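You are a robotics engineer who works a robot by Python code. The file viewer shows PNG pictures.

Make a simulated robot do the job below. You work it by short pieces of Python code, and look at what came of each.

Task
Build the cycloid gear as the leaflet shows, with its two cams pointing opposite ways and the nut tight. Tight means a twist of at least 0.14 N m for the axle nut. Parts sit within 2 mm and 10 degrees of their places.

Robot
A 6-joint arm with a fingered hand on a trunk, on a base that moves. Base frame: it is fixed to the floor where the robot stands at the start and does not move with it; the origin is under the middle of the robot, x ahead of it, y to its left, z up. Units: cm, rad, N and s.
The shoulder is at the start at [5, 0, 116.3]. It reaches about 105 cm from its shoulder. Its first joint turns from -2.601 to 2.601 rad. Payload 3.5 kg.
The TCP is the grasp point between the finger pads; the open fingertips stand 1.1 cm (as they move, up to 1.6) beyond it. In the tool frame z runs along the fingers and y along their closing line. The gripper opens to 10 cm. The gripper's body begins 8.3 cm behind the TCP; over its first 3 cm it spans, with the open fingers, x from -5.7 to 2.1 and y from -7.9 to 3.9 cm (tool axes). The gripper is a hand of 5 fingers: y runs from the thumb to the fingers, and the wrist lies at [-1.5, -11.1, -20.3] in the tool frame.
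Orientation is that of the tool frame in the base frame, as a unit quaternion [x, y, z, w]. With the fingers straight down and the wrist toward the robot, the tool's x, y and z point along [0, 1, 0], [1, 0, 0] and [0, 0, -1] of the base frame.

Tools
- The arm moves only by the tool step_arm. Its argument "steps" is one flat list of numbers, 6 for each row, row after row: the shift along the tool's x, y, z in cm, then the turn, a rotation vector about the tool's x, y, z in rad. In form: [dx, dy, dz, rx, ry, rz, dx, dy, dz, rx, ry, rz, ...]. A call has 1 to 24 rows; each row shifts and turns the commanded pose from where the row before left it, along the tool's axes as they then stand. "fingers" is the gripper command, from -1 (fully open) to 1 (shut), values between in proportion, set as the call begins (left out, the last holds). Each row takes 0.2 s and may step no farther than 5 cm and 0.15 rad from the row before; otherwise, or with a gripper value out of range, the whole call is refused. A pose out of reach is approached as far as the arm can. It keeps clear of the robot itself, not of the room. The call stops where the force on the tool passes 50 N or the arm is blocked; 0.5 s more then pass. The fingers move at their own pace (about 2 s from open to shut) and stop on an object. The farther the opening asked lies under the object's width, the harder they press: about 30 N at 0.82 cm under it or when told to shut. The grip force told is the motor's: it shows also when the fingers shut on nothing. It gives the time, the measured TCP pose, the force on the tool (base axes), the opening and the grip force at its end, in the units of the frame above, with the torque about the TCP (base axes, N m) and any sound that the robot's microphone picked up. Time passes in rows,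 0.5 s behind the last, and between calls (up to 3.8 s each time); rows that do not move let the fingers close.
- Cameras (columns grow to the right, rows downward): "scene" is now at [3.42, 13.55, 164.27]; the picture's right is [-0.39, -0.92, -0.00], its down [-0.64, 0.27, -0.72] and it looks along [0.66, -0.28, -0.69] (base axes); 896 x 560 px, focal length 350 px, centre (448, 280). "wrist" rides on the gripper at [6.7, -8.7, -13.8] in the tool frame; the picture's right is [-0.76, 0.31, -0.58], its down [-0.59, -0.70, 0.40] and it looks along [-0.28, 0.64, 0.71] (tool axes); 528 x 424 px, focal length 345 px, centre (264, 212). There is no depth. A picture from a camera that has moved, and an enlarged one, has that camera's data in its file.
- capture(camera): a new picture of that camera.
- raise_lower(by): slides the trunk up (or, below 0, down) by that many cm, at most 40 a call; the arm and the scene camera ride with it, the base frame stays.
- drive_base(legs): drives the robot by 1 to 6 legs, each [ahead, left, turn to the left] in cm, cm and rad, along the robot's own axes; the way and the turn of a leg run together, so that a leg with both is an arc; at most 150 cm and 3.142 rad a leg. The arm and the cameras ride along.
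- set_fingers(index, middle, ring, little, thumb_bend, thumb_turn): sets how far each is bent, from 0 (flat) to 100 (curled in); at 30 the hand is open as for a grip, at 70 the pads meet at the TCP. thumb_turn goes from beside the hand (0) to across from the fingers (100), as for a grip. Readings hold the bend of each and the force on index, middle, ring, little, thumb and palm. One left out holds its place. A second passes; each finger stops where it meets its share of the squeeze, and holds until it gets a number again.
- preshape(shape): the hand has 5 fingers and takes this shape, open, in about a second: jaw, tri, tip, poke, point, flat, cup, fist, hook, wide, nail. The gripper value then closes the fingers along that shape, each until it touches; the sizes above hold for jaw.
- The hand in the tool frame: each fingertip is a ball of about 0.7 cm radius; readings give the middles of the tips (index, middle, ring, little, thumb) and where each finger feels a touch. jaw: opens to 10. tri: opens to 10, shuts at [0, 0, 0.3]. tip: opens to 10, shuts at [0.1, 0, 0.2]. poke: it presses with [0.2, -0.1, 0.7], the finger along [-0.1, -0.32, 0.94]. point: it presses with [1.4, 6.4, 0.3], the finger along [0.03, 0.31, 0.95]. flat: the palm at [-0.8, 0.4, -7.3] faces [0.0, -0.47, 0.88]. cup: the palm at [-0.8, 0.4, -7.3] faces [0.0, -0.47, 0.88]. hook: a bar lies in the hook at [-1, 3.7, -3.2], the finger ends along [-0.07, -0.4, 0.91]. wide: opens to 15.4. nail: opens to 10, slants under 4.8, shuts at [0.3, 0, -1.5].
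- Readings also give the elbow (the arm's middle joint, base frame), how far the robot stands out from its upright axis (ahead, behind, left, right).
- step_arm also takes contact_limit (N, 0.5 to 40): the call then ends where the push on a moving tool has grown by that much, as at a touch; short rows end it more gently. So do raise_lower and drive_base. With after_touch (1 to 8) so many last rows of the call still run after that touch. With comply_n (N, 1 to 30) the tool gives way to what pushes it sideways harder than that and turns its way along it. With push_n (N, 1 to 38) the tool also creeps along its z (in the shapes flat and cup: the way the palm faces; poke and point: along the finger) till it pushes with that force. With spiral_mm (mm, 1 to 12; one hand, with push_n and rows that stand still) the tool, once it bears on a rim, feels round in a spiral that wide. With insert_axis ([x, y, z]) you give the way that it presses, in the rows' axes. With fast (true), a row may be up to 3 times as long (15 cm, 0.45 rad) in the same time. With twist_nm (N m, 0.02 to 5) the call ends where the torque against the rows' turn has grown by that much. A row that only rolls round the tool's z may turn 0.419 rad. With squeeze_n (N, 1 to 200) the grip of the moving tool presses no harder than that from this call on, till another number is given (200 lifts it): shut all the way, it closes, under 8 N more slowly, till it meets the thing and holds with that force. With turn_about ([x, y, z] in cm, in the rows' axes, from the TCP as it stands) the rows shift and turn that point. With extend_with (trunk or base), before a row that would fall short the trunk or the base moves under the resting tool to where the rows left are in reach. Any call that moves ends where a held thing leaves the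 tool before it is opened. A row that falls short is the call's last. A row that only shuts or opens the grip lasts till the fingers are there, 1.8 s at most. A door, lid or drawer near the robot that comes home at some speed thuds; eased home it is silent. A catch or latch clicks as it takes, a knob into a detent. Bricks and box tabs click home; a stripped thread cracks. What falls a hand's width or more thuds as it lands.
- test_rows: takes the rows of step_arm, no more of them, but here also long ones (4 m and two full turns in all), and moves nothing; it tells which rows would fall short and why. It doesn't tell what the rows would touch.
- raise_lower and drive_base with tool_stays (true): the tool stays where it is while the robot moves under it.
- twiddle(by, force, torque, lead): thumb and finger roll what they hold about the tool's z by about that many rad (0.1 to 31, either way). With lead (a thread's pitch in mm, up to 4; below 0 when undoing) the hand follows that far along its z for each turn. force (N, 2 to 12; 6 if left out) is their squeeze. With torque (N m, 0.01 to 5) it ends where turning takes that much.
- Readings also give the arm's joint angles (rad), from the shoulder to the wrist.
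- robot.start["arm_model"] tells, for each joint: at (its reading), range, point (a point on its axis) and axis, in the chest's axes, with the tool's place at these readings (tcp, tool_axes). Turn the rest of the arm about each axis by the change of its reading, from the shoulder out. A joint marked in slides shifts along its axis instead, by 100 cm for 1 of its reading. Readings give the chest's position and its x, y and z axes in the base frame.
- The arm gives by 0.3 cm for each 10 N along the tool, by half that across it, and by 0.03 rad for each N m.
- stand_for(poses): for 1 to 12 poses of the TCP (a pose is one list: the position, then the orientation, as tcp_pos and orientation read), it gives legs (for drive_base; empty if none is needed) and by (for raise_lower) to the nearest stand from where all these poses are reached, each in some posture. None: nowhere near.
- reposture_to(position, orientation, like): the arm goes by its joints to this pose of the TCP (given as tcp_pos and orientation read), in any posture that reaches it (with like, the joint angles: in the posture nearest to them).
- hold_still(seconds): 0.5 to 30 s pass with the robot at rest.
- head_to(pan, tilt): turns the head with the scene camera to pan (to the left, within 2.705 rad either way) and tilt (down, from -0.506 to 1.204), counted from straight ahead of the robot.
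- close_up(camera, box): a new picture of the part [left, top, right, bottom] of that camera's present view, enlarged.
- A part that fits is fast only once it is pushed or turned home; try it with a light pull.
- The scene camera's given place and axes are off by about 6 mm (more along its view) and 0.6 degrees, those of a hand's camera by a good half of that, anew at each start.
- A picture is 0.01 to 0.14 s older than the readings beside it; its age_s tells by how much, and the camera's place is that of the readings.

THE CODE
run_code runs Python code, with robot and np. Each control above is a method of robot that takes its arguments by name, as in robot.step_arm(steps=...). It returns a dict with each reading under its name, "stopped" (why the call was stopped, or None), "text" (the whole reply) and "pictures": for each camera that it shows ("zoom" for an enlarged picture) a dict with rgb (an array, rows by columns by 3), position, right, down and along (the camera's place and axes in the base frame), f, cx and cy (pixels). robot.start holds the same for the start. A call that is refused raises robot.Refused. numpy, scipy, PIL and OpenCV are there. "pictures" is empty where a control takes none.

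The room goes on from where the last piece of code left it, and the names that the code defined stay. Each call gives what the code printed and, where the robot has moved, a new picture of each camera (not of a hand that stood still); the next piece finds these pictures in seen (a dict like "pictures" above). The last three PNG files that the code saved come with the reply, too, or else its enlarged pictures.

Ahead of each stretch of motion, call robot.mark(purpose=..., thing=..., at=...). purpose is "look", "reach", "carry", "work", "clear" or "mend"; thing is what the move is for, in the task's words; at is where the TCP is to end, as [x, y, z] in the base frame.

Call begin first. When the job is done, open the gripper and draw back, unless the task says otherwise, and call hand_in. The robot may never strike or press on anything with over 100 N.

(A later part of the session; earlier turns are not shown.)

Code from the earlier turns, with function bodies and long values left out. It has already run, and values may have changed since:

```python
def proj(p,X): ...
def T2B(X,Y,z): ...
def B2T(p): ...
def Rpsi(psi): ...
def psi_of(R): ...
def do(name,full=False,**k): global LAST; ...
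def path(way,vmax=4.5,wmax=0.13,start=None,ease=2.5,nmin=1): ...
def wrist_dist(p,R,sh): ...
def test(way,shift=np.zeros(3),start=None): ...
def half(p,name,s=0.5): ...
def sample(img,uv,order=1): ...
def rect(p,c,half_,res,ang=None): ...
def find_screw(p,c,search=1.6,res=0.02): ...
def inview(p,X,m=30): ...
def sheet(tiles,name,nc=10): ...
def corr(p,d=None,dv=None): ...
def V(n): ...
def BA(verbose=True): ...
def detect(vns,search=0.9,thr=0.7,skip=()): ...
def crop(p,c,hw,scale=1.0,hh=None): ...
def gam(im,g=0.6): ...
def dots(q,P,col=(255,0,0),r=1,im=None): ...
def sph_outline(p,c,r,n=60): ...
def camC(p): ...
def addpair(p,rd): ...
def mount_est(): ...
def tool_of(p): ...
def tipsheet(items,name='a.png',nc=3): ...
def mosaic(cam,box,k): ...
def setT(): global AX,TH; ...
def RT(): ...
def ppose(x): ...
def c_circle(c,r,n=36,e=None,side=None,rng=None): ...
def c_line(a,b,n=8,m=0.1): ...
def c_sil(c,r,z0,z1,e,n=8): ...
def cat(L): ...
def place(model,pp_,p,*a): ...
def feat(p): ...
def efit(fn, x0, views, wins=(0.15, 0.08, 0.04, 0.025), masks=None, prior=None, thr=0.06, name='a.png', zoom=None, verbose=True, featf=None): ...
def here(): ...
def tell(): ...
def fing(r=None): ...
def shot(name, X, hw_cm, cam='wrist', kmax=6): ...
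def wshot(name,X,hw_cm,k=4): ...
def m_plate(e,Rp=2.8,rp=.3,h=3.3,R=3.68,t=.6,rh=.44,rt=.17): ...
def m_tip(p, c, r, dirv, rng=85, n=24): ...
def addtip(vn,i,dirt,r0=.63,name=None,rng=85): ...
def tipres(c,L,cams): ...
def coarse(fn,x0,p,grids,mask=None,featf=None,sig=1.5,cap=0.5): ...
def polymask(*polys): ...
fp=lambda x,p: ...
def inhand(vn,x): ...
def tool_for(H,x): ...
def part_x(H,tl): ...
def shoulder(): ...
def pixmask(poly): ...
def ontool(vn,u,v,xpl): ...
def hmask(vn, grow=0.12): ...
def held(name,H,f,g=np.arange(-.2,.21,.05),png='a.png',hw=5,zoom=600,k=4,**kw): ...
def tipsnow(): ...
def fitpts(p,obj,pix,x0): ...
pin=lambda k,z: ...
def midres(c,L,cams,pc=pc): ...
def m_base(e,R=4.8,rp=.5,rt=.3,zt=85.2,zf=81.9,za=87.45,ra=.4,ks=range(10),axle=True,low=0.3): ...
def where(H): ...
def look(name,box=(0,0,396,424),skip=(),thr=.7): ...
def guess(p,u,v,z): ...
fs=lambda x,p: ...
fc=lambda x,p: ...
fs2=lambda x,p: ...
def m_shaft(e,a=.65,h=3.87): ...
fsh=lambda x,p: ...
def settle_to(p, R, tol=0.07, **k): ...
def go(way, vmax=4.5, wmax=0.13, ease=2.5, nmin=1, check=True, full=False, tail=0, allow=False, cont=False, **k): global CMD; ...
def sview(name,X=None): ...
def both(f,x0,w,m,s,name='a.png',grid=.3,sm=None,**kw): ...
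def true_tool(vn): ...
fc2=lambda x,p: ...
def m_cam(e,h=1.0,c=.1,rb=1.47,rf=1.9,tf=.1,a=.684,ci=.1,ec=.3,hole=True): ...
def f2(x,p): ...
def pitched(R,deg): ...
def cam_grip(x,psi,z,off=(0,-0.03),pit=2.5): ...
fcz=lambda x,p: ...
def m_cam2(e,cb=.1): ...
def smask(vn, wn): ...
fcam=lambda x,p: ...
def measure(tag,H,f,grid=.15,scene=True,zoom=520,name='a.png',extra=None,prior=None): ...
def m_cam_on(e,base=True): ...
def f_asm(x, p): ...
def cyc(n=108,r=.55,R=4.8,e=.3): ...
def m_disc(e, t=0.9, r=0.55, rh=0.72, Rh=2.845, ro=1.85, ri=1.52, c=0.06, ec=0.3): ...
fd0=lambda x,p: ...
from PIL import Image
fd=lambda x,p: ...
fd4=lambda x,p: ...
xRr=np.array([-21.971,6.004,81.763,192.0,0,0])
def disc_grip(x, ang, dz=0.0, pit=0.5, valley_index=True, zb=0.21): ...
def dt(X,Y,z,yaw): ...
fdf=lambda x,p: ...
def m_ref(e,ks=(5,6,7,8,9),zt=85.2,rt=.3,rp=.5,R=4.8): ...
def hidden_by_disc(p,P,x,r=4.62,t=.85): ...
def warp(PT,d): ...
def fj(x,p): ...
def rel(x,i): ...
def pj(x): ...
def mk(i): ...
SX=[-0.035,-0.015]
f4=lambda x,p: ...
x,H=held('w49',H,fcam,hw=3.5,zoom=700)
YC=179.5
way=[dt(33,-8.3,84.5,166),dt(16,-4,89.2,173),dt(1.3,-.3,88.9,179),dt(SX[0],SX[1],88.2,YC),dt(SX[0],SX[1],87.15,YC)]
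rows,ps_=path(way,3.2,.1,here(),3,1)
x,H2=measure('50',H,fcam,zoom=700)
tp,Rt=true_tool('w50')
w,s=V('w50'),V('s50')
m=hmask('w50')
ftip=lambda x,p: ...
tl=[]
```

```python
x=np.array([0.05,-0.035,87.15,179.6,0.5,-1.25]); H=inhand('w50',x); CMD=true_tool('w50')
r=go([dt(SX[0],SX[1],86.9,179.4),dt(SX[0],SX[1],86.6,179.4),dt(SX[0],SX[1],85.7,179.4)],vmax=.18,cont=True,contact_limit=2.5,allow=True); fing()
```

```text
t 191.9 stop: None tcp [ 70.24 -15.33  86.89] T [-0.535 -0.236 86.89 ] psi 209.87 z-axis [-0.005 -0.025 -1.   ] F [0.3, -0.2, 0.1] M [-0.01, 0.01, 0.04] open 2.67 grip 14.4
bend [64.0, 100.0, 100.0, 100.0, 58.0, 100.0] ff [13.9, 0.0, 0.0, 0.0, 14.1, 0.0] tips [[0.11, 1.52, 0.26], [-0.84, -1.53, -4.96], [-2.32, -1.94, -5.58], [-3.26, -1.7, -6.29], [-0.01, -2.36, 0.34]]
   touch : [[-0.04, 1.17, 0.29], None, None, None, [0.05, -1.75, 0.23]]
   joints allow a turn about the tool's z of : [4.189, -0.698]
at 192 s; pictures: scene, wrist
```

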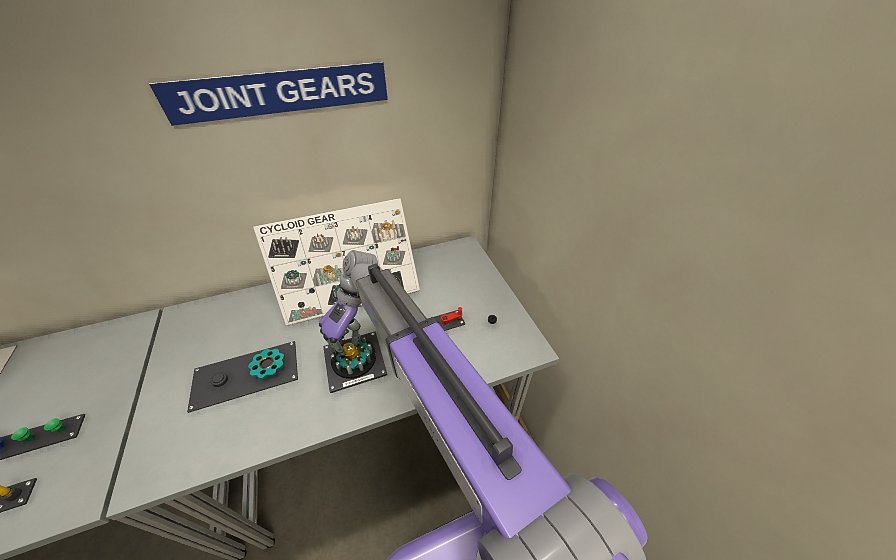

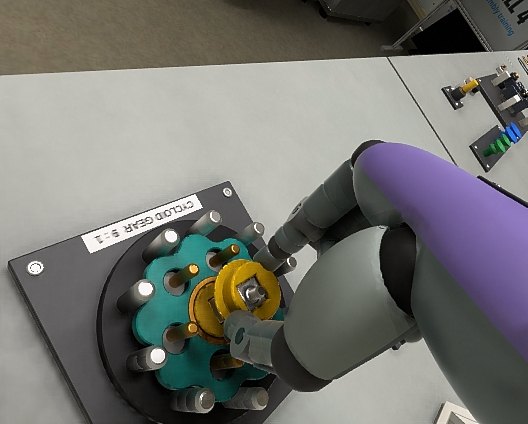

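```python
x,H2=measure('51',H,fcam,zoom=700)
print(np.round(x,3)); tp,Rt=true_tool('w51'); print('tool',B2T(tp),psi_of(Rt))
```

```text
s51 marks ['bBL', 'bBR', 'bFR', 'bFL', 'dBR', 'dFR', 'cFR']
  view shift [0.002 0.003 0.   ] [-0.007  0.004 -0.003]
w51 marks ['bFR', 'bFL']
  view shift [-0.034 -0.007 -0.024] [-0.001 -0.015  0.007]
expected [ -0.047  -0.041  85.817 179.583   0.13   -0.043]
  pts 176 matched 131 inliers 111 rms mm 0.111
  pts 176 matched 116 inliers 102 rms mm 0.170
  x [ -0.071  -0.065  85.776 178.211   0.714   0.814] 
  sd [0.008 0.005 0.011 0.592 0.335 0.373]
in hand [ 0.252 -0.595  1.088] turned [-0.481 -0.9    1.385]
[ -0.071  -0.065  85.776 178.211   0.714   0.814]
tool [-0.74  -0.145 86.847] 209.96240858862018
at 192 s; pictures: a.png
```

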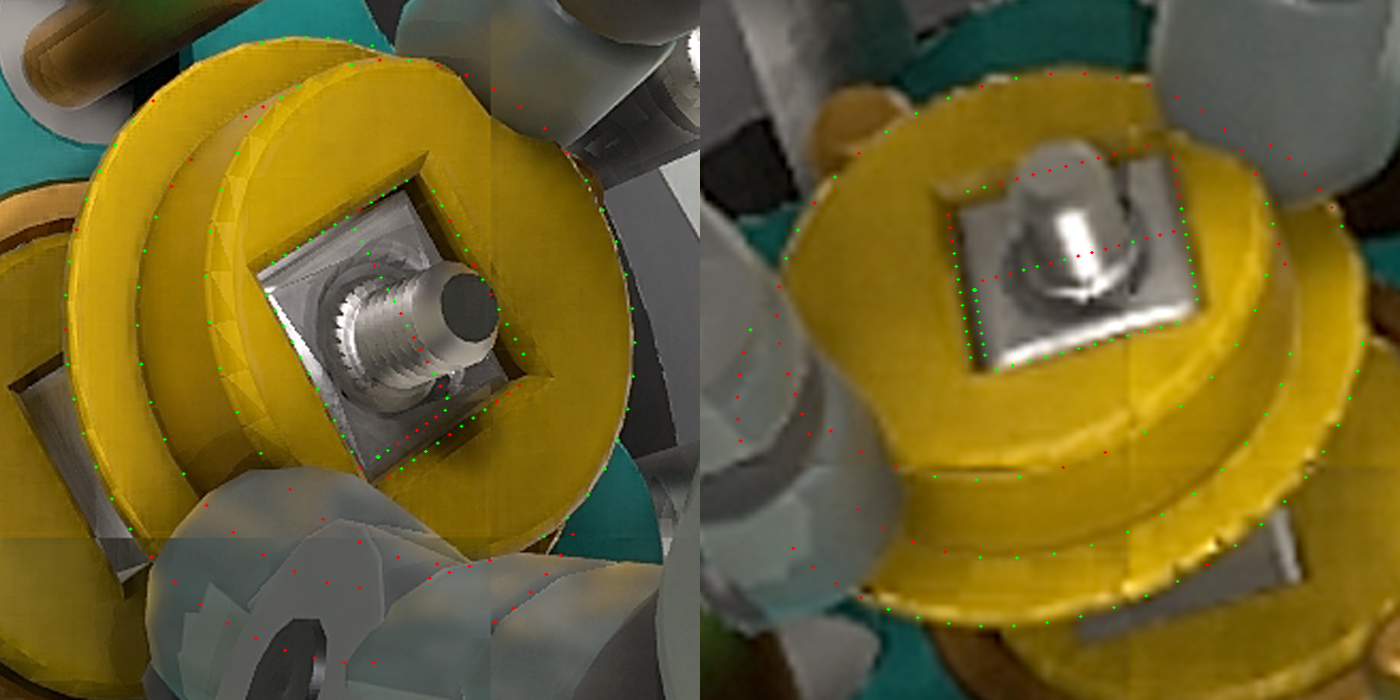

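```python
p,R=true_tool('w51'); CMD=(p,R); dxy=RT()@np.array([0.02,0.02,0])
r=go([(p+dxy+[0,0,-1.],R),(p+dxy+[0,0,-2.25],R)],vmax=.2,cont=True,contact_limit=3.5,allow=True); fing()
```

```text
t 194.8 stop: stopped in row 12: the force on the tool changed by as much as was asked; the commanded pose now lies on the row's line, as far along as the tool got tcp [ 70.38 -15.46  85.12] T [-0.432 -0.062 85.12 ] psi 209.86 z-axis [-0.005 -0.025 -1.   ] F [0.8, -0.1, 1.1] M [0.01, 0.04, 0.02] open 2.7 grip 14.4
bend [64.0, 100.0, 100.0, 100.0, 58.0, 100.0] ff [14.3, 0.0, 0.0, 0.0, 14.4, 0.1] tips [[0.11, 1.52, 0.26], [-0.84, -1.53, -4.96], [-2.32, -1.94, -5.58], [-3.26, -1.7, -6.29], [-0.01, -2.36, 0.34]]
   touch : [[-0.02, 1.11, 0.25], None, None, None, [0.07, -1.86, 0.28]]
   joints allow a turn about the tool's z of : [4.363, -0.873]
   stopped in row 12 : the force on the tool changed by as much as was asked; the commanded pose now lies on the row's line, as far along as the tool got
at 195 s; pictures: scene, wrist
```

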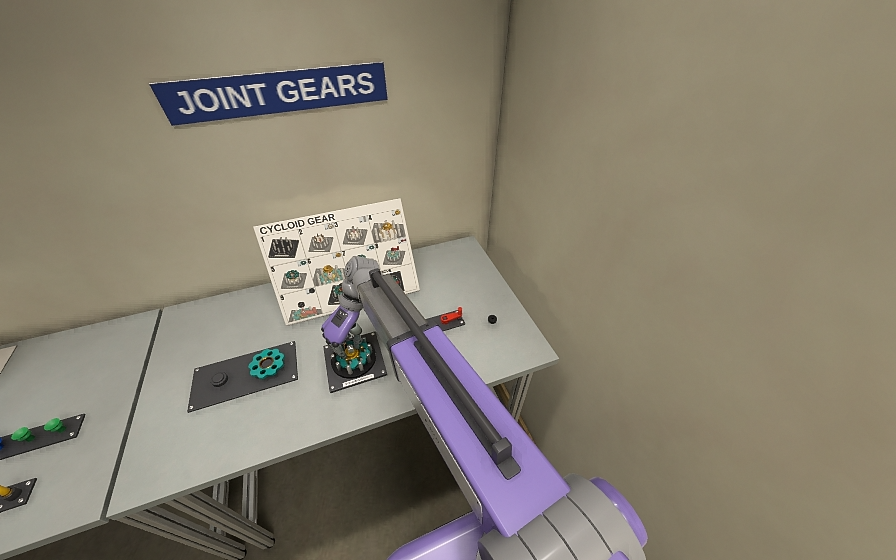

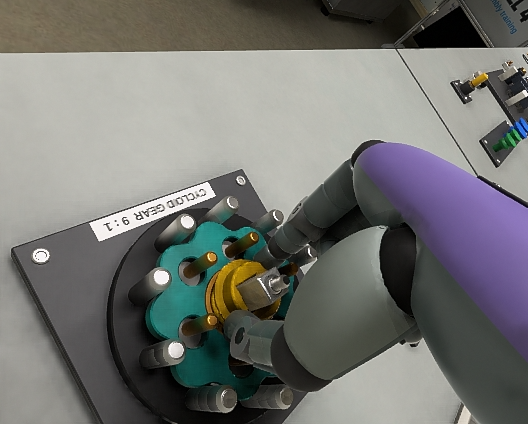

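```python
fcn=lambda x,p:place(m_cam_on,ppose(x),p)
x,H2=measure('52',H2,fcn,zoom=700)
print(np.round(x,3)); tp,Rt=true_tool('w52'); print('tool',B2T(tp),psi_of(Rt))
```

```text
s52 marks ['bBL', 'bBR', 'bFR', 'bFL', 'dBR', 'dFR', 'cFR']
  view shift [-0.001  0.002  0.001] [-0.002 -0.     0.   ]
w52 marks ['bFR', 'bFL']
  view shift [-0.004 -0.037  0.001] [0.005 0.    0.013]
expected [  0.037  -0.048  83.94  178.277   0.72    0.774]
  pts 96 matched 60 inliers 59 rms mm 0.085
  pts 96 matched 60 inliers 54 rms mm 0.184
  x [  0.031  -0.068  83.947 178.471   0.379   1.024] 
  sd [   0.186    7.133    0.043 1362.093    0.581    0.632]
in hand [ 0.267 -0.58   1.081] turned [-0.381  0.163 -0.206]
[  0.031  -0.068  83.947 178.471   0.379   1.024]
tool [-0.632 -0.128 85.011] 210.02884700955656
at 195 s; pictures: a.png
```

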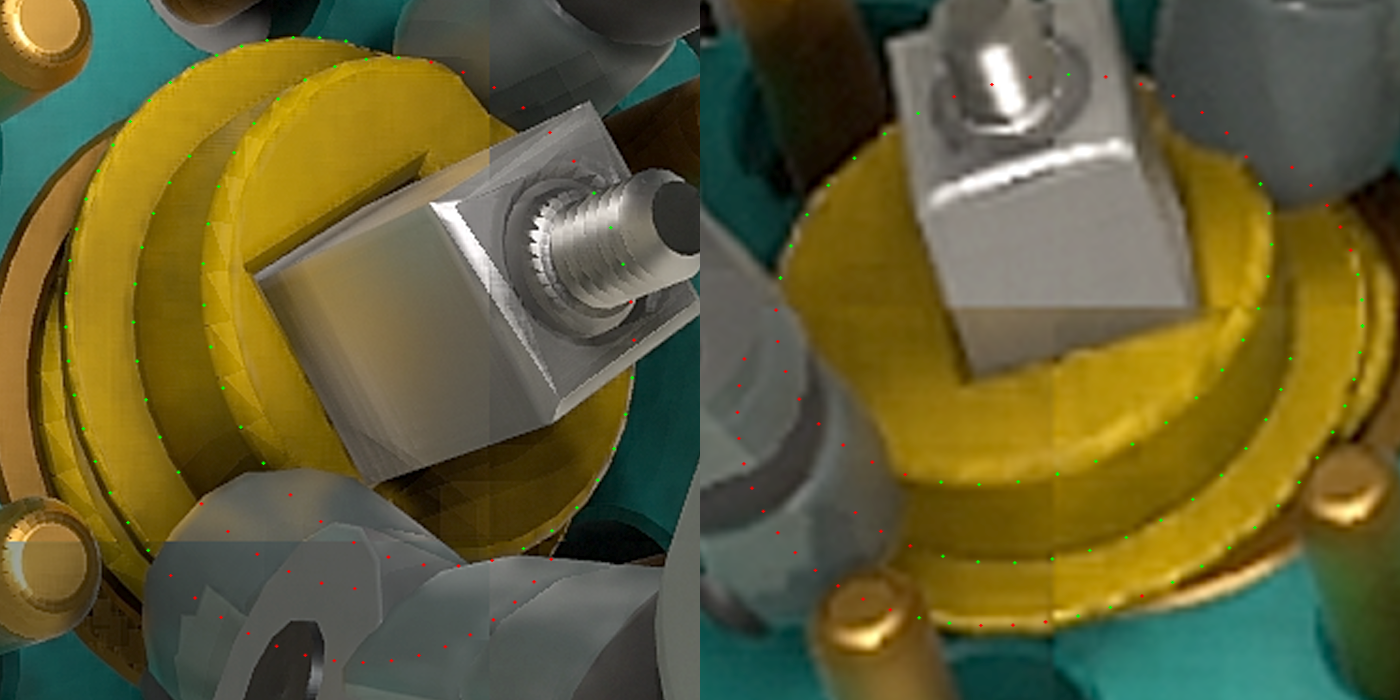

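```python
p,R=here()
robot.mark(purpose='clear',thing='second cam',at=[float(v) for v in p+[0,0,4.3]])
r=do('step_arm',steps=[0.]*6,fingers=0.28); fing()
if max(r['finger forces'])<4:
    r=go([(p+[0,0,4.3],R)],vmax=1.3,ease=2); fing()
```

```text
t 196.4 stop: None tcp [ 70.38 -15.45  85.09] T [-0.437 -0.072 85.09 ] psi 209.86 z-axis [-0.005 -0.025 -1.   ] F [0.8, -0.2, 0.2] M [-0.03, -0.01, -0.01] open 3.98 grip 0.2
bend [56.0, 95.0, 97.0, 99.0, 54.0, 100.0] ff [0.0, 0.1, 0.0, 0.0, 0.0, 0.0] tips [[0.08, 2.43, 0.32], [-0.83, -1.48, -3.8], [-2.31, -1.81, -4.65], [-3.34, -1.75, -5.32], [0.01, -2.69, 0.25]]
   mean force : [-0.05, -0.07, 0.56]
   joints allow a turn about the tool's z of : [4.363, -0.873]
t 197.8 stop: None tcp [ 70.24 -15.43  89.42] T [-0.421 -0.212 89.42 ] psi 209.86 z-axis [-0.005 -0.025 -1.   ] F [-0.1, -0.3, 0.0] M [0.03, 0.01, -0.06] open 4.03 grip 0.0
bend [55.0, 91.0, 94.0, 96.0, 54.0, 100.0] ff [0.0, 0.1, 0.0, 0.1, 0.0, 0.0] tips [[0.0, 2.48, 0.34], [-0.86, -1.04, -3.35], [-2.46, -1.6, -4.09], [-3.3, -1.63, -4.89], [0.03, -2.58, 0.18]]
   joints allow a turn about the tool's z of : [4.189, -0.698]
at 198 s; pictures: scene, wrist
```

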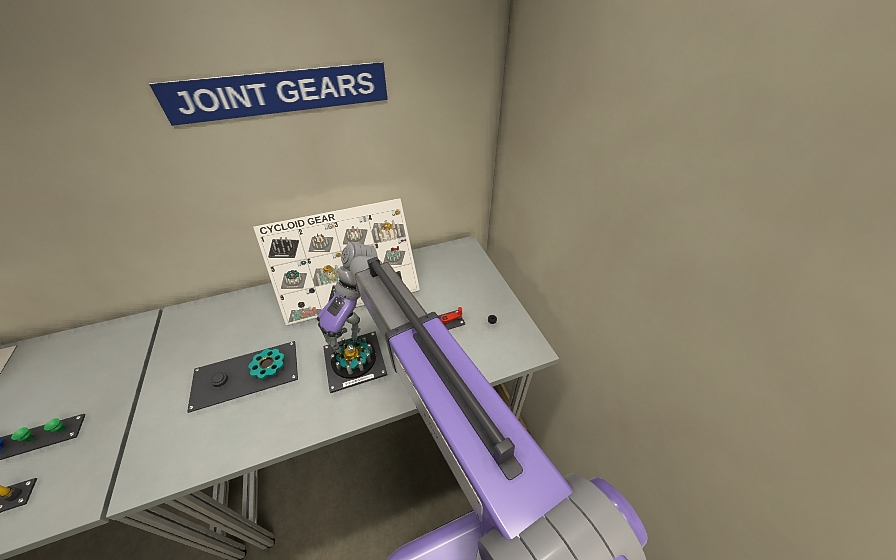

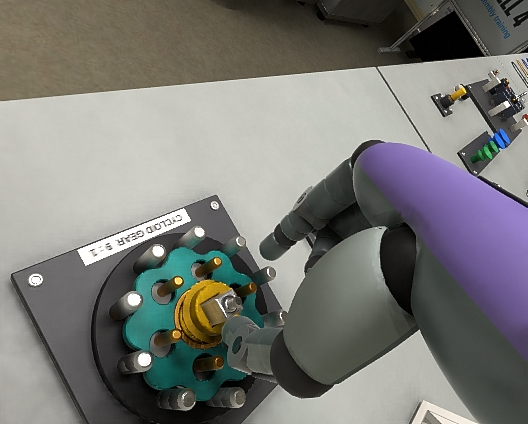

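```python
s=sview('s53'); w,m=look('w53'); s=V('s53')
xc2=efit(f_asm,[SX[0],SX[1],83.9,179.],[w,s],wins=(.08,.06,.04,.03),masks=[lambda p,P,uv:m(p,P,uv)&((P[:,2]>85.1)|(np.arange(len(P))<96))]*2,zoom=700,name='a.png')
xd1=efit(fd,[.28,0,82.93,-.4,0,0],[w,s],wins=(.08,.06,.04,.03),masks=[lambda p,P,uv:m(p,P,uv)&(np.arange(len(P))<336)]*2,zoom=700,name='b.png')
xp=efit(fp,[0,0,82.0,-1.5,0,0],[w,s],wins=(.1,.06,.04,.03),masks=[lambda p,P,uv:m(p,P,uv)&(P[:,2]>84)]*2,zoom=600,name='c.png',prior=lambda x:np.r_[(x[2]-82.0)/.01,x[4]/.05,x[5]/.05])
```

```text
s53 marks ['bBL', 'bBR', 'bFR', 'bFL', 'dBR', 'dFR', 'cFR']
  view shift [-0.     0.003  0.   ] [-0.006 -0.    -0.001]
w53 marks ['bFR', 'bFL']
  view shift [0.029 0.016 0.059] [-0.01   0.017 -0.003]
  pts 192 matched 109 inliers 99 rms mm 0.096
  pts 192 matched 126 inliers 119 rms mm 0.195
  x [  0.027  -0.057  83.94  178.758] 
  sd [0.005 0.004 0.012 0.432]
  pts 372 matched 258 inliers 249 rms mm 0.082
  pts 372 matched 268 inliers 230 rms mm 0.144
  x [ 0.272 -0.003 82.956 -0.577  0.057  0.017] 
  sd [0.003 0.003 0.006 0.053 0.111 0.095]
  pts 226 matched 59 inliers 52 rms mm 0.119
  pts 226 matched 64 inliers 62 rms mm 0.167
  x [ 0.044 -0.044 82.052 -2.6   -0.009 -0.023] 
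  sd [0.009 0.008 0.014 0.101 0.102 0.122]
at 198 s; pictures: a.png, b.png, c.png
```

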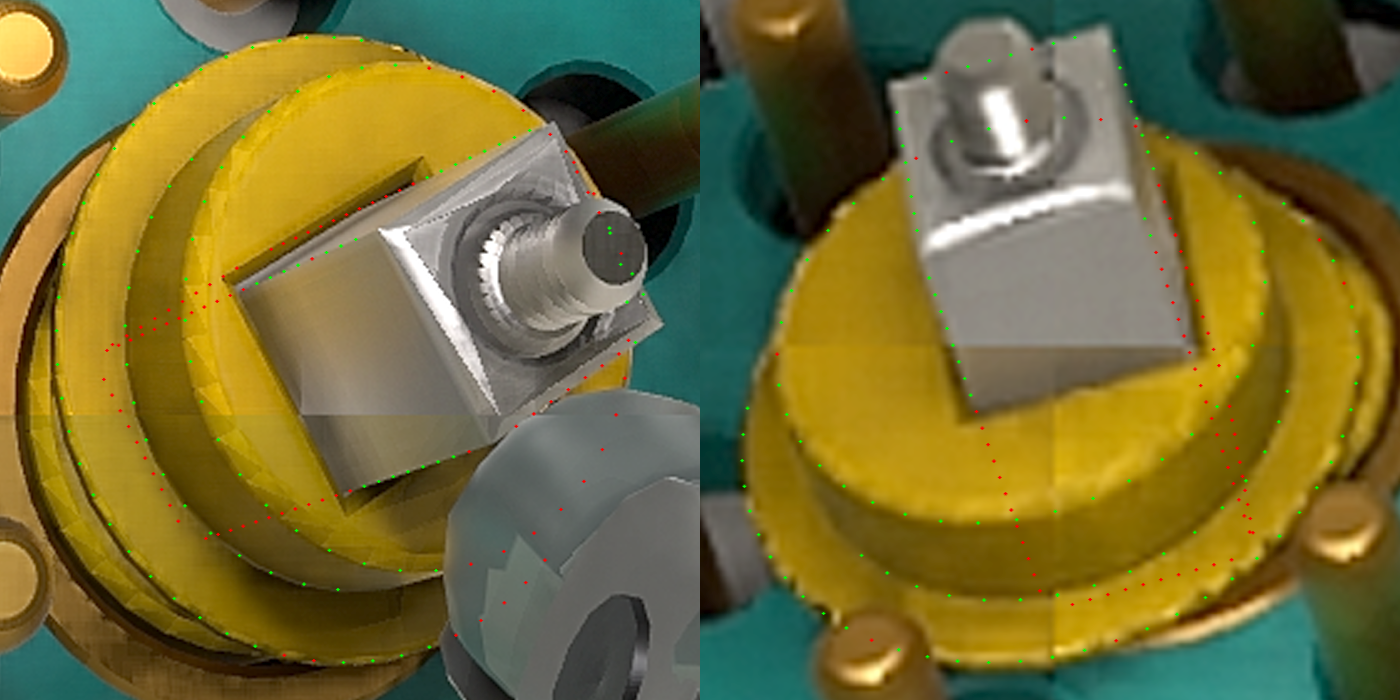

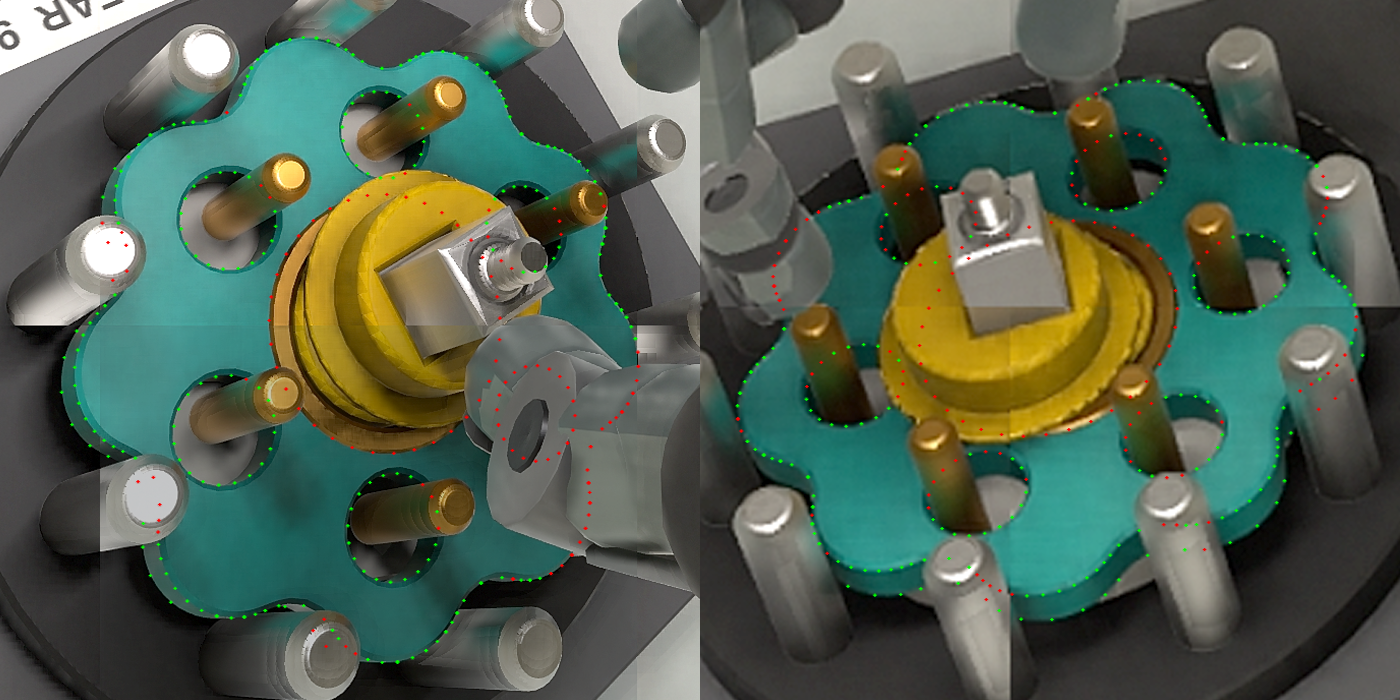

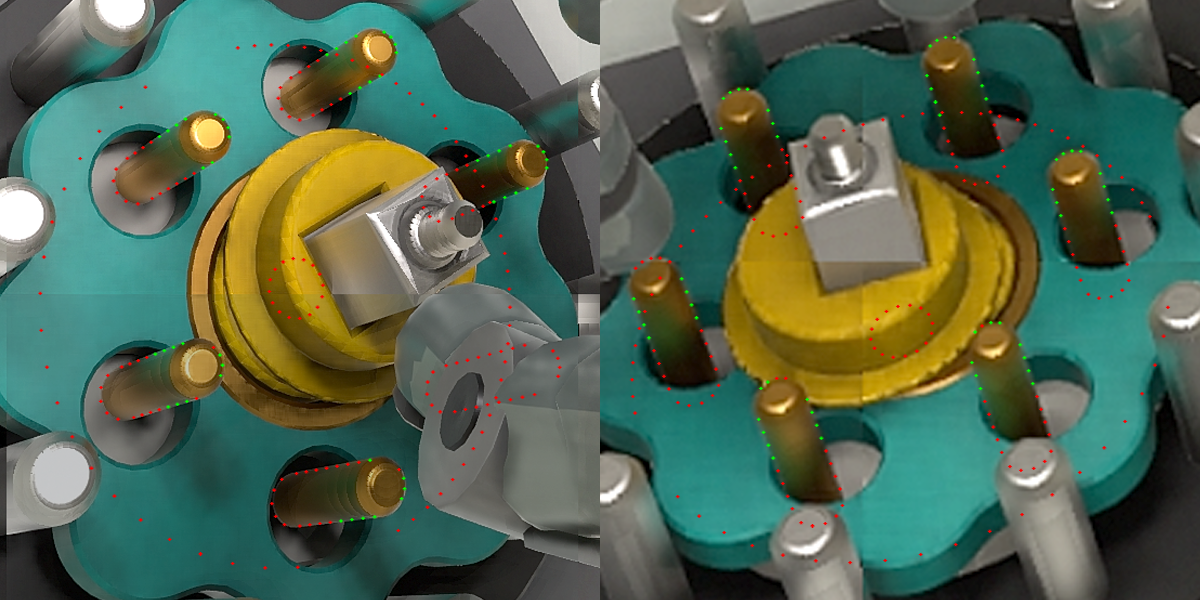

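```python
pc=corr(dict(robot.capture(camera='scene')['pictures']['scene'],cam='scene'))
def ray(p,u,v): return p['right']*(u-p['cx'])/p['f']+p['down']*(v-p['cy'])/p['f']+p['along']
def hit(p,u,v,ax,val):
    o=B2T(p['position']); d=RT().T@ray(p,u,v); return o+d*(val-o[ax])/d[ax]
bl=hit(pc,286,324.5,2,80); br=hit(pc,419.5,291,2,80); print(bl,br,hit(pc,253.3,226.5,0,bl[0]),hit(pc,400.7,198.5,0,br[0]))
pg,Rg=disc_grip(xRr,20,valley_index=False); print(B2T(pg),psi_of(Rg),wrist_dist(pg,Rg,shoulder()),'wrist',B2T(pg+Rg@np.array([-1.5,-11.1,-20.3])))
ph,Rh_=disc_grip(xRr,20,2.3,valley_index=False)
way=[(T2B(-6,1.3,90.3),Rpsi(210.5)),(T2B(-18,4.8,88.6),Rpsi(211.7)),(ph,Rh_)]
rows,ps_=path(way+[(pg,Rg)],3.,.13,here(),2.5,1); print(len(rows)//6, robot.test_rows(steps=rows)['text'][:300])
```

```text
[-17.305  20.111  80.   ] [24.6   19.378 80.   ] [-17.305  34.899 106.104] [ 24.6    33.316 106.899]
[-22.243   5.869  82.343] 212.0 78.81482359771738 wrist [-13.775  12.93  102.739]
11 every row is in reach
fingertips at the last pose, as now bent (base frame): [[81.1, 6.4, 82.2], [83.0, 3.2, 85.8], [84.5, 3.2, 86.6], [85.4, 3.4, 87.4], [82.5, 1.5, 82.3]]
at 198 s; pictures: scene, wrist
```

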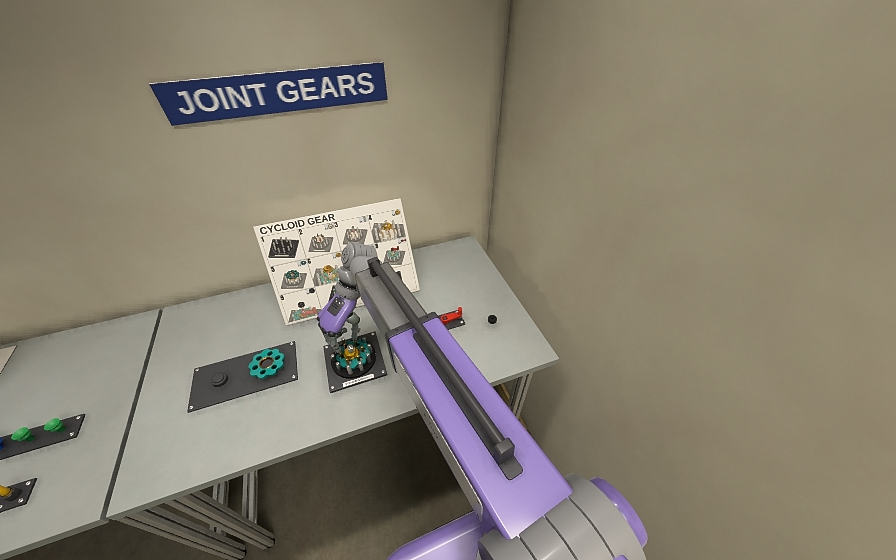

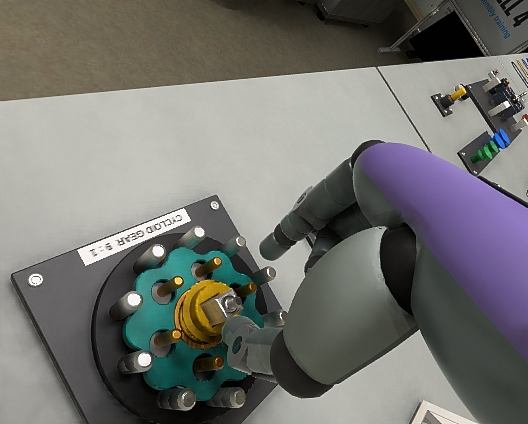

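```python
robot.mark(purpose='reach',thing='upper cycloid disc',at=[float(v) for v in pg])
r=go(way,vmax=3.,fingers=-0.95); fing()
```

```text
t 200.2 stop: None tcp [81.76  4.23 84.81] T [-22.381   5.902  84.81 ] psi 211.47 z-axis [ 0.002  0.    -1.   ] F [0.1, -0.1, -0.1] M [0.01, -0.03, -0.02] open 9.8 grip 0.2
bend [31.0, 91.0, 94.0, 96.0, 29.0, 98.0] ff [0.0, 0.0, 0.1, 0.0, 0.1, 0.0] tips [[0.1, 5.48, -0.06], [-0.86, -1.04, -3.35], [-2.46, -1.6, -4.09], [-3.3, -1.63, -4.89], [0.0, -5.68, 0.35]]
   joints allow a turn about the tool's z of : [3.665, -0.175]
at 200 s; pictures: scene, wrist
```

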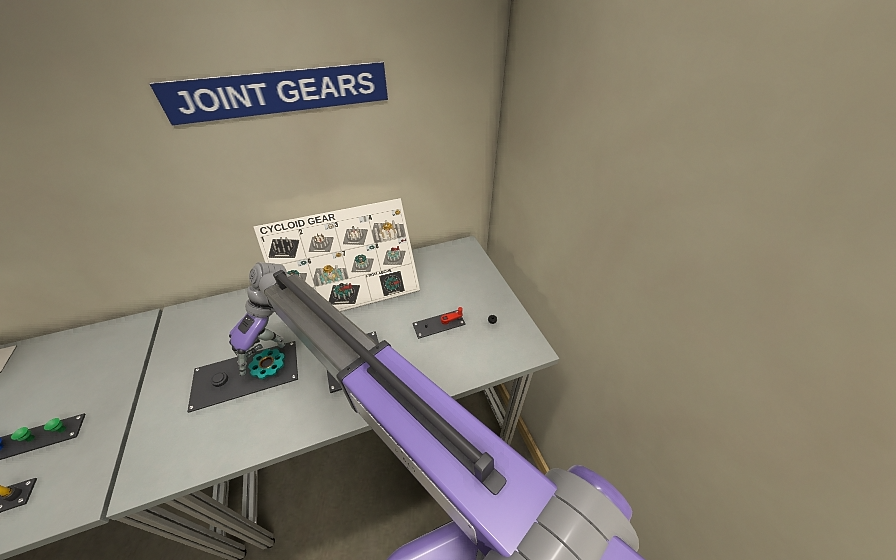

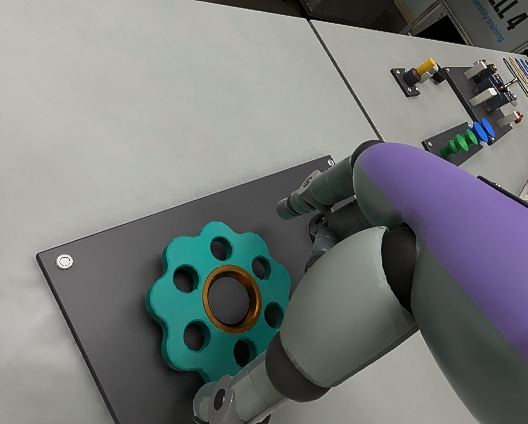

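```python
w,m=look('w54')
x=efit(fd4,[xRr[0],xRr[1],xRr[3]],[w],wins=(.15,.1,.06,.04),masks=[m],name='a.png',zoom=600)
x6=efit(fd,[x[0],x[1],81.763,x[2],0,0],[w],wins=(.06,.04),masks=[m],name=None)
tp,Rt=true_tool('w54'); print('tool',B2T(tp),psi_of(Rt),np.degrees(RT().T@Rt[:,2])[:2]); tell()
print('wanted hover',B2T(ph),psi_of(Rh_),np.degrees(RT().T@Rh_[:,2])[:2])
```

```text
w54 marks ['dFR']
  view shift [-0.028  0.039 -0.02 ] [-0.012 -0.013 -0.005]
  pts 372 matched 286 inliers 200 rms mm 0.119
  x [-22.072   5.982 191.97 ] 
  sd [0.004 0.003 0.07 ]
  pts 372 matched 301 inliers 296 rms mm 0.064
  x [-21.99    6.002  81.9   191.993   0.067   0.007] 
  sd [0.011 0.003 0.017 0.059 0.124 0.121]
tool [-22.42    6.025  84.871] 211.61391685434307 [0.167 0.094]
tool T [-22.468   6.001  84.892] psi 211.61 z-axis(T) deg [0.149 0.086]
wanted hover [-22.238   5.882  84.643] 211.99252218570837 [0.424 0.265]
at 200 s; pictures: a.png
```

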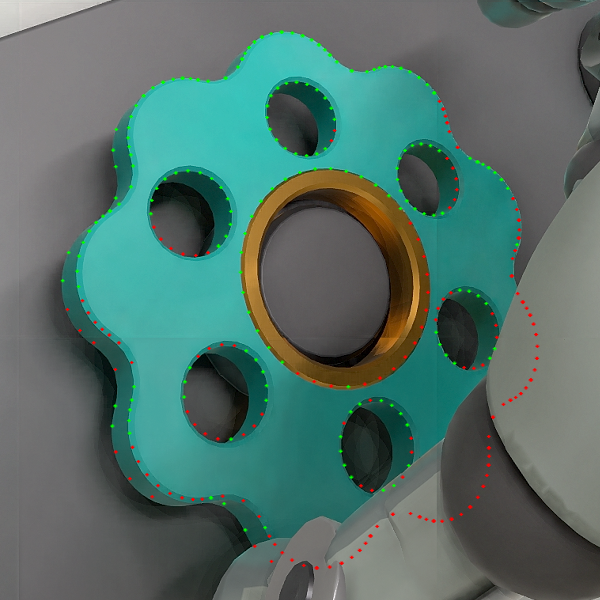

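```python
CMD=true_tool('w54'); xrel=np.r_[x6[:4],0,0]
pg,Rg=disc_grip(xrel,20,valley_index=False); print(B2T(pg))
r=go([(pg+[0,0,1.0],Rg),(pg,Rg)],vmax=.6,cont=True,contact_limit=2.5); fing()
```

```text
[-22.262   5.867  82.48 ]
t 201.9 stop: None tcp [81.68  3.94 82.48] T [-22.076   5.911  82.48 ] psi 211.92 z-axis [ 0.009 -0.009 -1.   ] F [0.1, -1.2, 0.0] M [0.02, 0.02, 0.0] open 9.8 grip 0.0
bend [31.0, 91.0, 94.0, 96.0, 29.0, 98.0] ff [0.0, 0.1, 0.1, 0.1, 0.1, 0.1] tips [[0.1, 5.48, -0.06], [-0.86, -1.04, -3.35], [-2.46, -1.6, -4.09], [-3.3, -1.63, -4.89], [0.0, -5.68, 0.35]]
   joints allow a turn about the tool's z of : [3.665, -0.175]
at 202 s; pictures: scene, wrist
```

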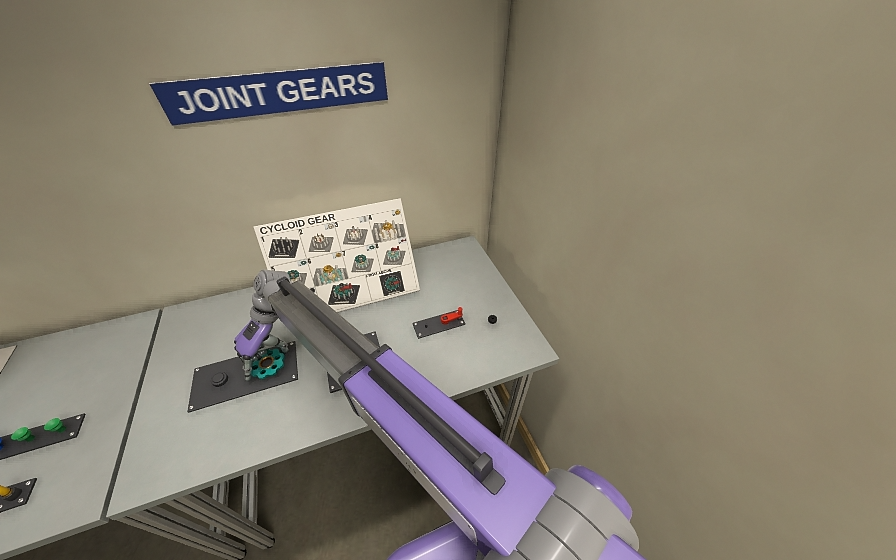

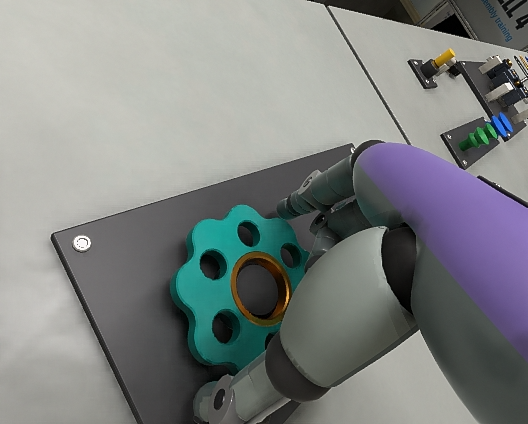

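```python
w,m=look('w55')
x=efit(fd,xRr,[w],wins=(.15,.1,.06,.04),masks=[m],name='a.png',zoom=600)
H=inhand('w55',x); print('disc in hand',H[0], 'normal',H[1][:,2], 'x-axis',H[1][:,0])
tp,Rt=true_tool('w55'); print('tool',B2T(tp),psi_of(Rt),np.degrees(RT().T@Rt[:,2])[:2])
for nm,y,z in(('index',4.7,.17),('thumb',-4.75,.25)):
    c=H[1].T@(np.array([0.03,y,z])-H[0]); print(nm,'in disc frame',c,np.degrees(np.arctan2(c[1],c[0])))
```

```text
w55 marks ['dFR']
  view shift [-0.02  -0.033 -0.007] [ 0.009 -0.008  0.005]
  pts 372 matched 239 inliers 236 rms mm 0.068
  x [-22.041   5.974  81.678 191.938  -0.047   0.041] 
  sd [0.012 0.004 0.017 0.075 0.162 0.117]
disc in hand [ 0.016 -0.174  0.591] normal [-0.004 -0.01  -1.   ] x-axis [-0.344  0.939 -0.009]
tool [-22.2     5.89   82.268] 212.07872232609378 [0.352 0.451]
index in disc frame [4.574 1.694 0.37 ] 20.326905689627047
thumb in disc frame [-4.298 -1.56   0.389] -160.054678175559
at 202 s; pictures: a.png
```

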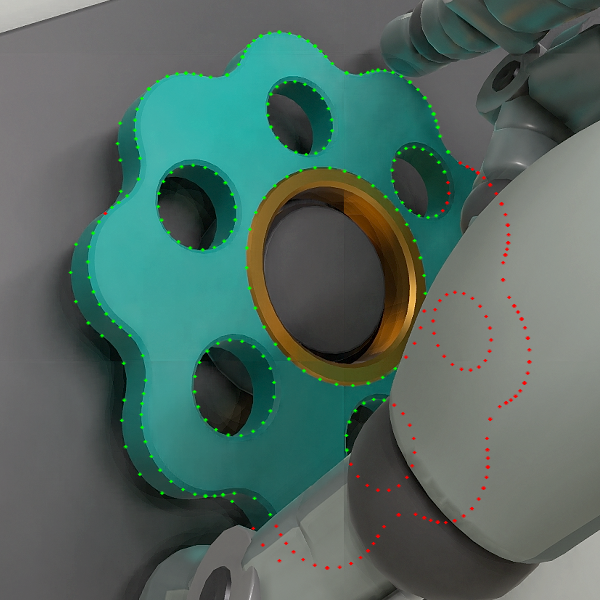

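```python
r=do('step_arm',steps=[0.]*6*2,fingers=1,squeeze_n=6); fing()
r=do('step_arm',steps=[0.]*6*2,squeeze_n=14); fing()
if min(r['finger forces'][0],r['finger forces'][4])>10 and r['opening']>7.5:
    robot.mark(purpose='carry',thing='upper cycloid disc',at=[float(v) for v in T2B(-0.55,-0.13,84.7)])
    p,R=here(); r=go([(p+[0,0,1.8],R)],vmax=.6); fing()
```

```text
t 203.7 stop: None tcp [81.69  3.93 82.5 ] T [-22.065   5.917  82.5  ] psi 212.04 z-axis [ 0.009 -0.007 -1.   ] F [0.5, -0.3, -0.1] M [0.03, 0.01, 0.0] open 8.62 grip 6.4
bend [38.0, 97.0, 98.0, 100.0, 37.0, 99.0] ff [4.7, 0.1, 0.1, 0.0, 5.0, 0.0] tips [[0.02, 4.81, 0.29], [-0.78, -1.45, -4.15], [-2.36, -1.95, -4.78], [-3.04, -1.77, -5.86], [0.03, -4.85, 0.23]]
   mean force : [-0.07, 0.06, 0.19]
   touch : [[-0.06, 4.16, -0.26], None, None, None, [0.01, -4.28, 0.3]]
   joints allow a turn about the tool's z of : [3.665, -0.175]
t 204.4 stop: None tcp [81.65  3.89 82.45] T [-22.016   5.888  82.45 ] psi 212.04 z-axis [ 0.009 -0.007 -1.   ] F [-0.7, 1.8, 0.8] M [0.02, 0.03, -0.01] open 8.0 grip 14.5
bend [38.0, 100.0, 100.0, 100.0, 37.0, 99.0] ff [14.7, 0.1, 0.0, 0.0, 13.8, 0.1] tips [[0.01, 4.57, 0.22], [-0.82, -1.65, -4.9], [-2.32, -1.92, -5.57], [-3.18, -1.65, -6.3], [0.03, -4.85, 0.23]]
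   mean force : [-0.36, 0.22, 0.71]
   touch : [[-0.05, 4.05, -0.09], None, None, None, [-0.01, -4.21, 0.29]]
   joints allow a turn about the tool's z of : [3.665, -0.175]
t 205.7 stop: None tcp [81.72  3.8  84.2 ] T [-21.947   5.979  84.2  ] psi 212.04 z-axis [ 0.009 -0.009 -1.   ] F [0.0, 0.2, -0.4] M [0.0, 0.01, 0.03] open 7.93 grip 14.1
bend [39.0, 100.0, 100.0, 100.0, 37.0, 99.0] ff [13.9, 0.1, 0.1, 0.0, 14.7, 0.0] tips [[0.01, 4.55, 0.29], [-0.82, -1.65, -4.9], [-2.32, -1.92, -5.57], [-3.18, -1.65, -6.3], [-0.01, -4.87, 0.3]]
   touch : [[-0.08, 4.09, -0.09], None, None, None, [0.06, -4.42, 0.27]]
   joints allow a turn about the tool's z of : [3.665, -0.175]
at 206 s; pictures: scene, wrist
```

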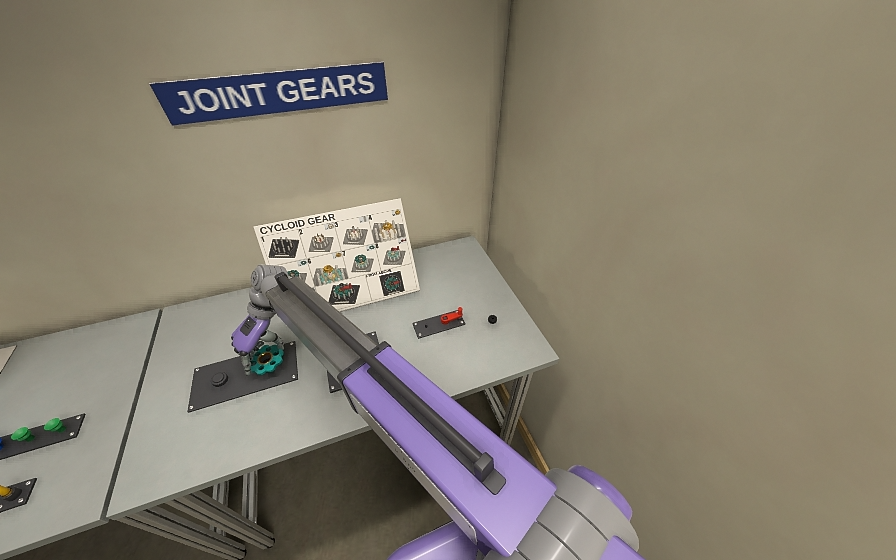

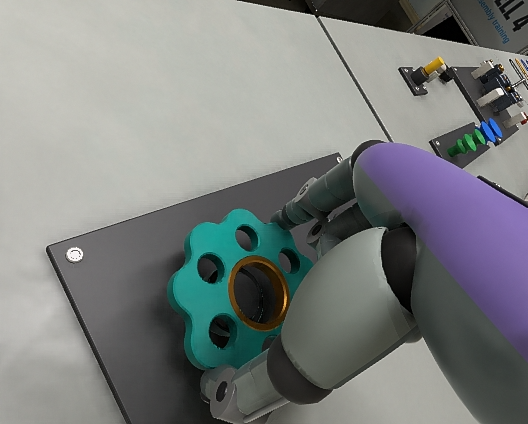

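```python
x,H=held('w56',H,fd,hw=6,zoom=700)
print('normal',H[1][:,2], 'x-axis',H[1][:,0])
```

```text
pts 372 matched 221 inliers 219 rms mm 0.072
  x [ -21.729    6.309   83.456 -168.937    0.291   -0.882] 
  sd [0.014 0.004 0.021 0.078 0.181 0.137]
in hand [ 0.018 -0.427  0.666] turn vs before deg [0.807 0.286 0.863]
normal [-0.009  0.004 -1.   ] x-axis [-0.358  0.934  0.006]
at 206 s; pictures: a.png
```

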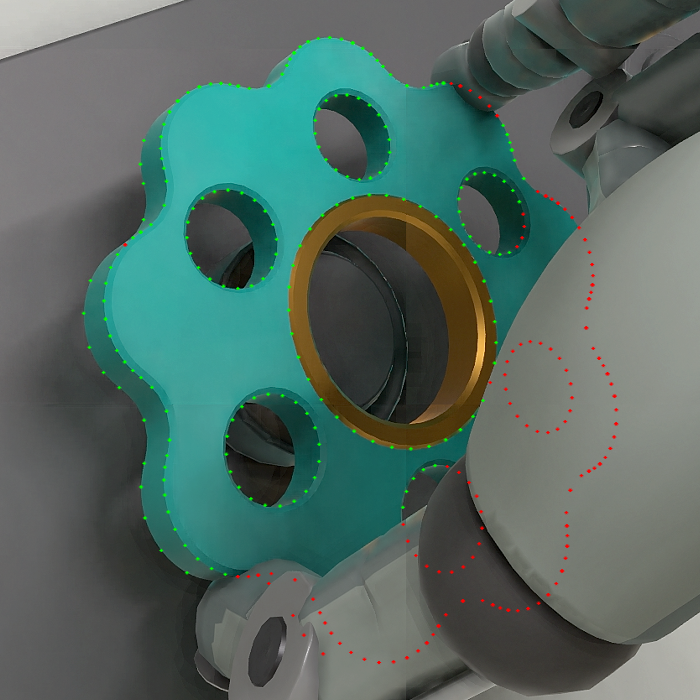

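```python
XD=[-0.275,-0.035]; YD=179.0
way=[dt(-19.5,5.5,86.3,190),dt(-11,3.0,89.2,185.5),dt(-1.6,0.3,88.9,179.7),dt(XD[0],XD[1],88.2,YD),dt(XD[0],XD[1],87.0,YD)]
rows,ps_=path(way,2.8,.1,here(),3,1)
for p,R in ps_: print(np.round(part_x(H,(p,R)),2),round(psi_of(R),1))
r=go(way,vmax=2.8,wmax=.1,ease=3); fing()
```

```text
[ -21.3     6.14   84.18 -169.13    0.21   -0.62] 211.9
[ -20.33    5.79   85.54 -169.59    0.05   -0.15] 211.4
[ -18.34    5.13   87.01 -170.58   -0.     -0.  ] 210.4
[ -16.1     4.46   88.08 -171.73   -0.     -0.  ] 209.3
[ -13.73    3.78   88.84 -172.99   -0.     -0.  ] 208.0
[ -11.28    3.08   89.2  -174.34   -0.      0.  ] 206.7
[  -8.81    2.36   89.19 -175.82    0.     -0.  ] 205.2
[  -6.33    1.63   89.14 -177.39    0.     -0.  ] 203.6
[  -3.85    0.92   89.05 -178.96    0.     -0.  ] 202.0
[ -1.37   0.24  88.86 179.58  -0.     0.  ] 200.6
[ -0.28  -0.03  87.86 179.    -0.     0.  ] 200.0
[ -0.28  -0.03  87.   179.    -0.     0.  ] 200.0
t 208.5 stop: None tcp [ 70.23 -15.16  87.72] T [-0.681 -0.289 87.72 ] psi 200.18 z-axis [ 0.006  0.004 -1.   ] F [-0.8, -0.5, -0.8] M [-0.01, 0.01, -0.01] open 8.15 grip 14.6
bend [39.0, 100.0, 100.0, 100.0, 37.0, 99.0] ff [13.4, 0.0, 0.0, 0.1, 14.3, 0.0] tips [[0.13, 4.52, 0.19], [-0.82, -1.65, -4.9], [-2.32, -1.92, -5.57], [-3.18, -1.65, -6.3], [-0.01, -4.87, 0.3]]
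   touch : [[0.0, 4.06, -0.07], None, None, None, [-0.05, -4.39, 0.27]]
   joints allow a turn about the tool's z of : [4.014, -0.873]
at 209 s; pictures: scene, wrist
```

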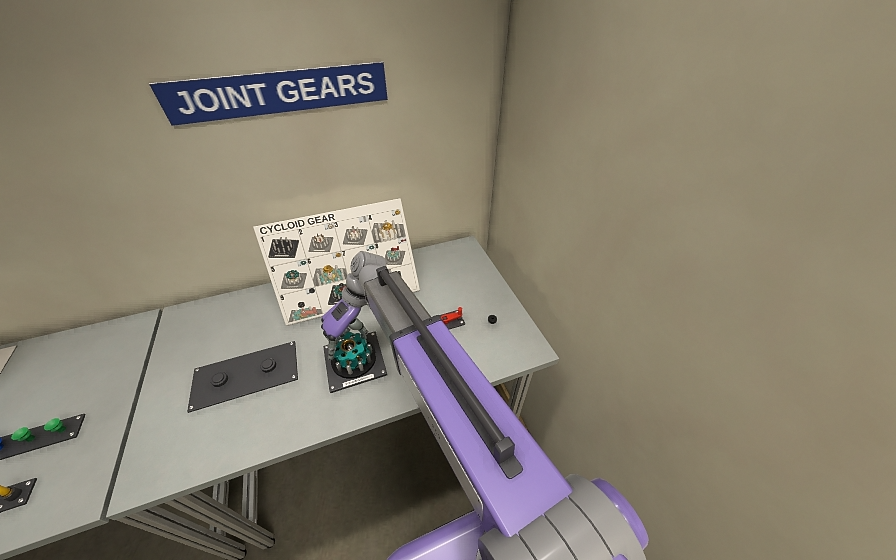

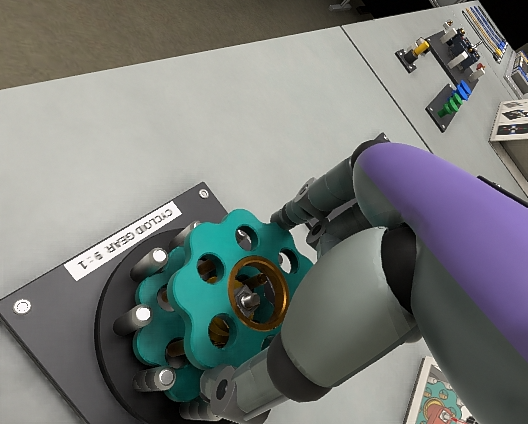

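```python
x,H2=measure('57',H,fd,zoom=700,name='b.png')
print(np.round(x,3)); tp,Rt=true_tool('w57'); print('tool',B2T(tp),psi_of(Rt))
def joint(tag,x,f=fd,ND=372,ks=((6,7,8,9,0,1),(6,7,8,9)),hid=True,name='a.png',zoom=750):
    vs=[V('w'+tag),V('s'+tag)]; m=hmask('w'+tag)
    for i,v in enumerate(vs): v['i']=i
    def fj(x,p):
        d=x[6:12] if p['i']==0 else np.r_[x[12:15],0,0,0]
        return warp(cat([f(x[:6],p),place(m_ref,(T2B(0,0,0),RT()),p,ks[p['i']],85.2,.33)]),d)
    def mk(p,P,uv):
        ok=m(p,P,uv)
        if hid: ok[ND:]&=~hidden_by_disc(p,P[ND:],x)
        return ok
    xj=efit(fj,np.r_[x,np.zeros(9)],vs,wins=(.08,.06,.05,.04),masks=[mk,mk],prior=lambda x:np.r_[x[6:12]/np.array([.04]*3+[.05]*3),x[12:15]/.015],zoom=zoom,name=name)
    return xj
xj=joint('57',x)
```

```text
s57 marks ['bBL', 'bBR', 'bFR', 'bFL', 'dBR', 'dFR', 'cFR']
  view shift [-0.     0.002  0.001] [-0.002  0.003 -0.001]
w57 marks ['bFR', 'bFL']
  view shift [-0.064 -0.046 -0.013] [ 0.011 -0.02   0.012]
expected [ -0.299  -0.137  86.977 179.359  -0.204  -0.124]
  pts 372 matched 222 inliers 211 rms mm 0.074
  pts 372 matched 268 inliers 261 rms mm 0.146
  x [ -0.285  -0.148  86.975 179.351  -0.584  -0.008] 
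  sd [0.005 0.004 0.006 0.063 0.11  0.091]
in hand [ 0.033 -0.436  0.668] turned [-0.241  0.317  0.01 ]
[ -0.285  -0.148  86.975 179.351  -0.584  -0.008]
tool [-0.703 -0.271 87.644] 200.36652352345106
  pts 588 matched 352 inliers 323 rms mm 0.073
  pts 516 matched 379 inliers 372 rms mm 0.133
  x [ -0.292  -0.139  86.961 179.432  -0.511   0.283   0.003   0.037  -0.044  -0.013   0.013  -0.039   0.007  -0.001   0.003] 
  sd [0.006 0.007 0.014 0.073 0.109 0.124 0.005 0.005 0.017 0.075 0.087 0.055 0.019 0.005 0.026]
at 209 s; pictures: b.png, a.png
```

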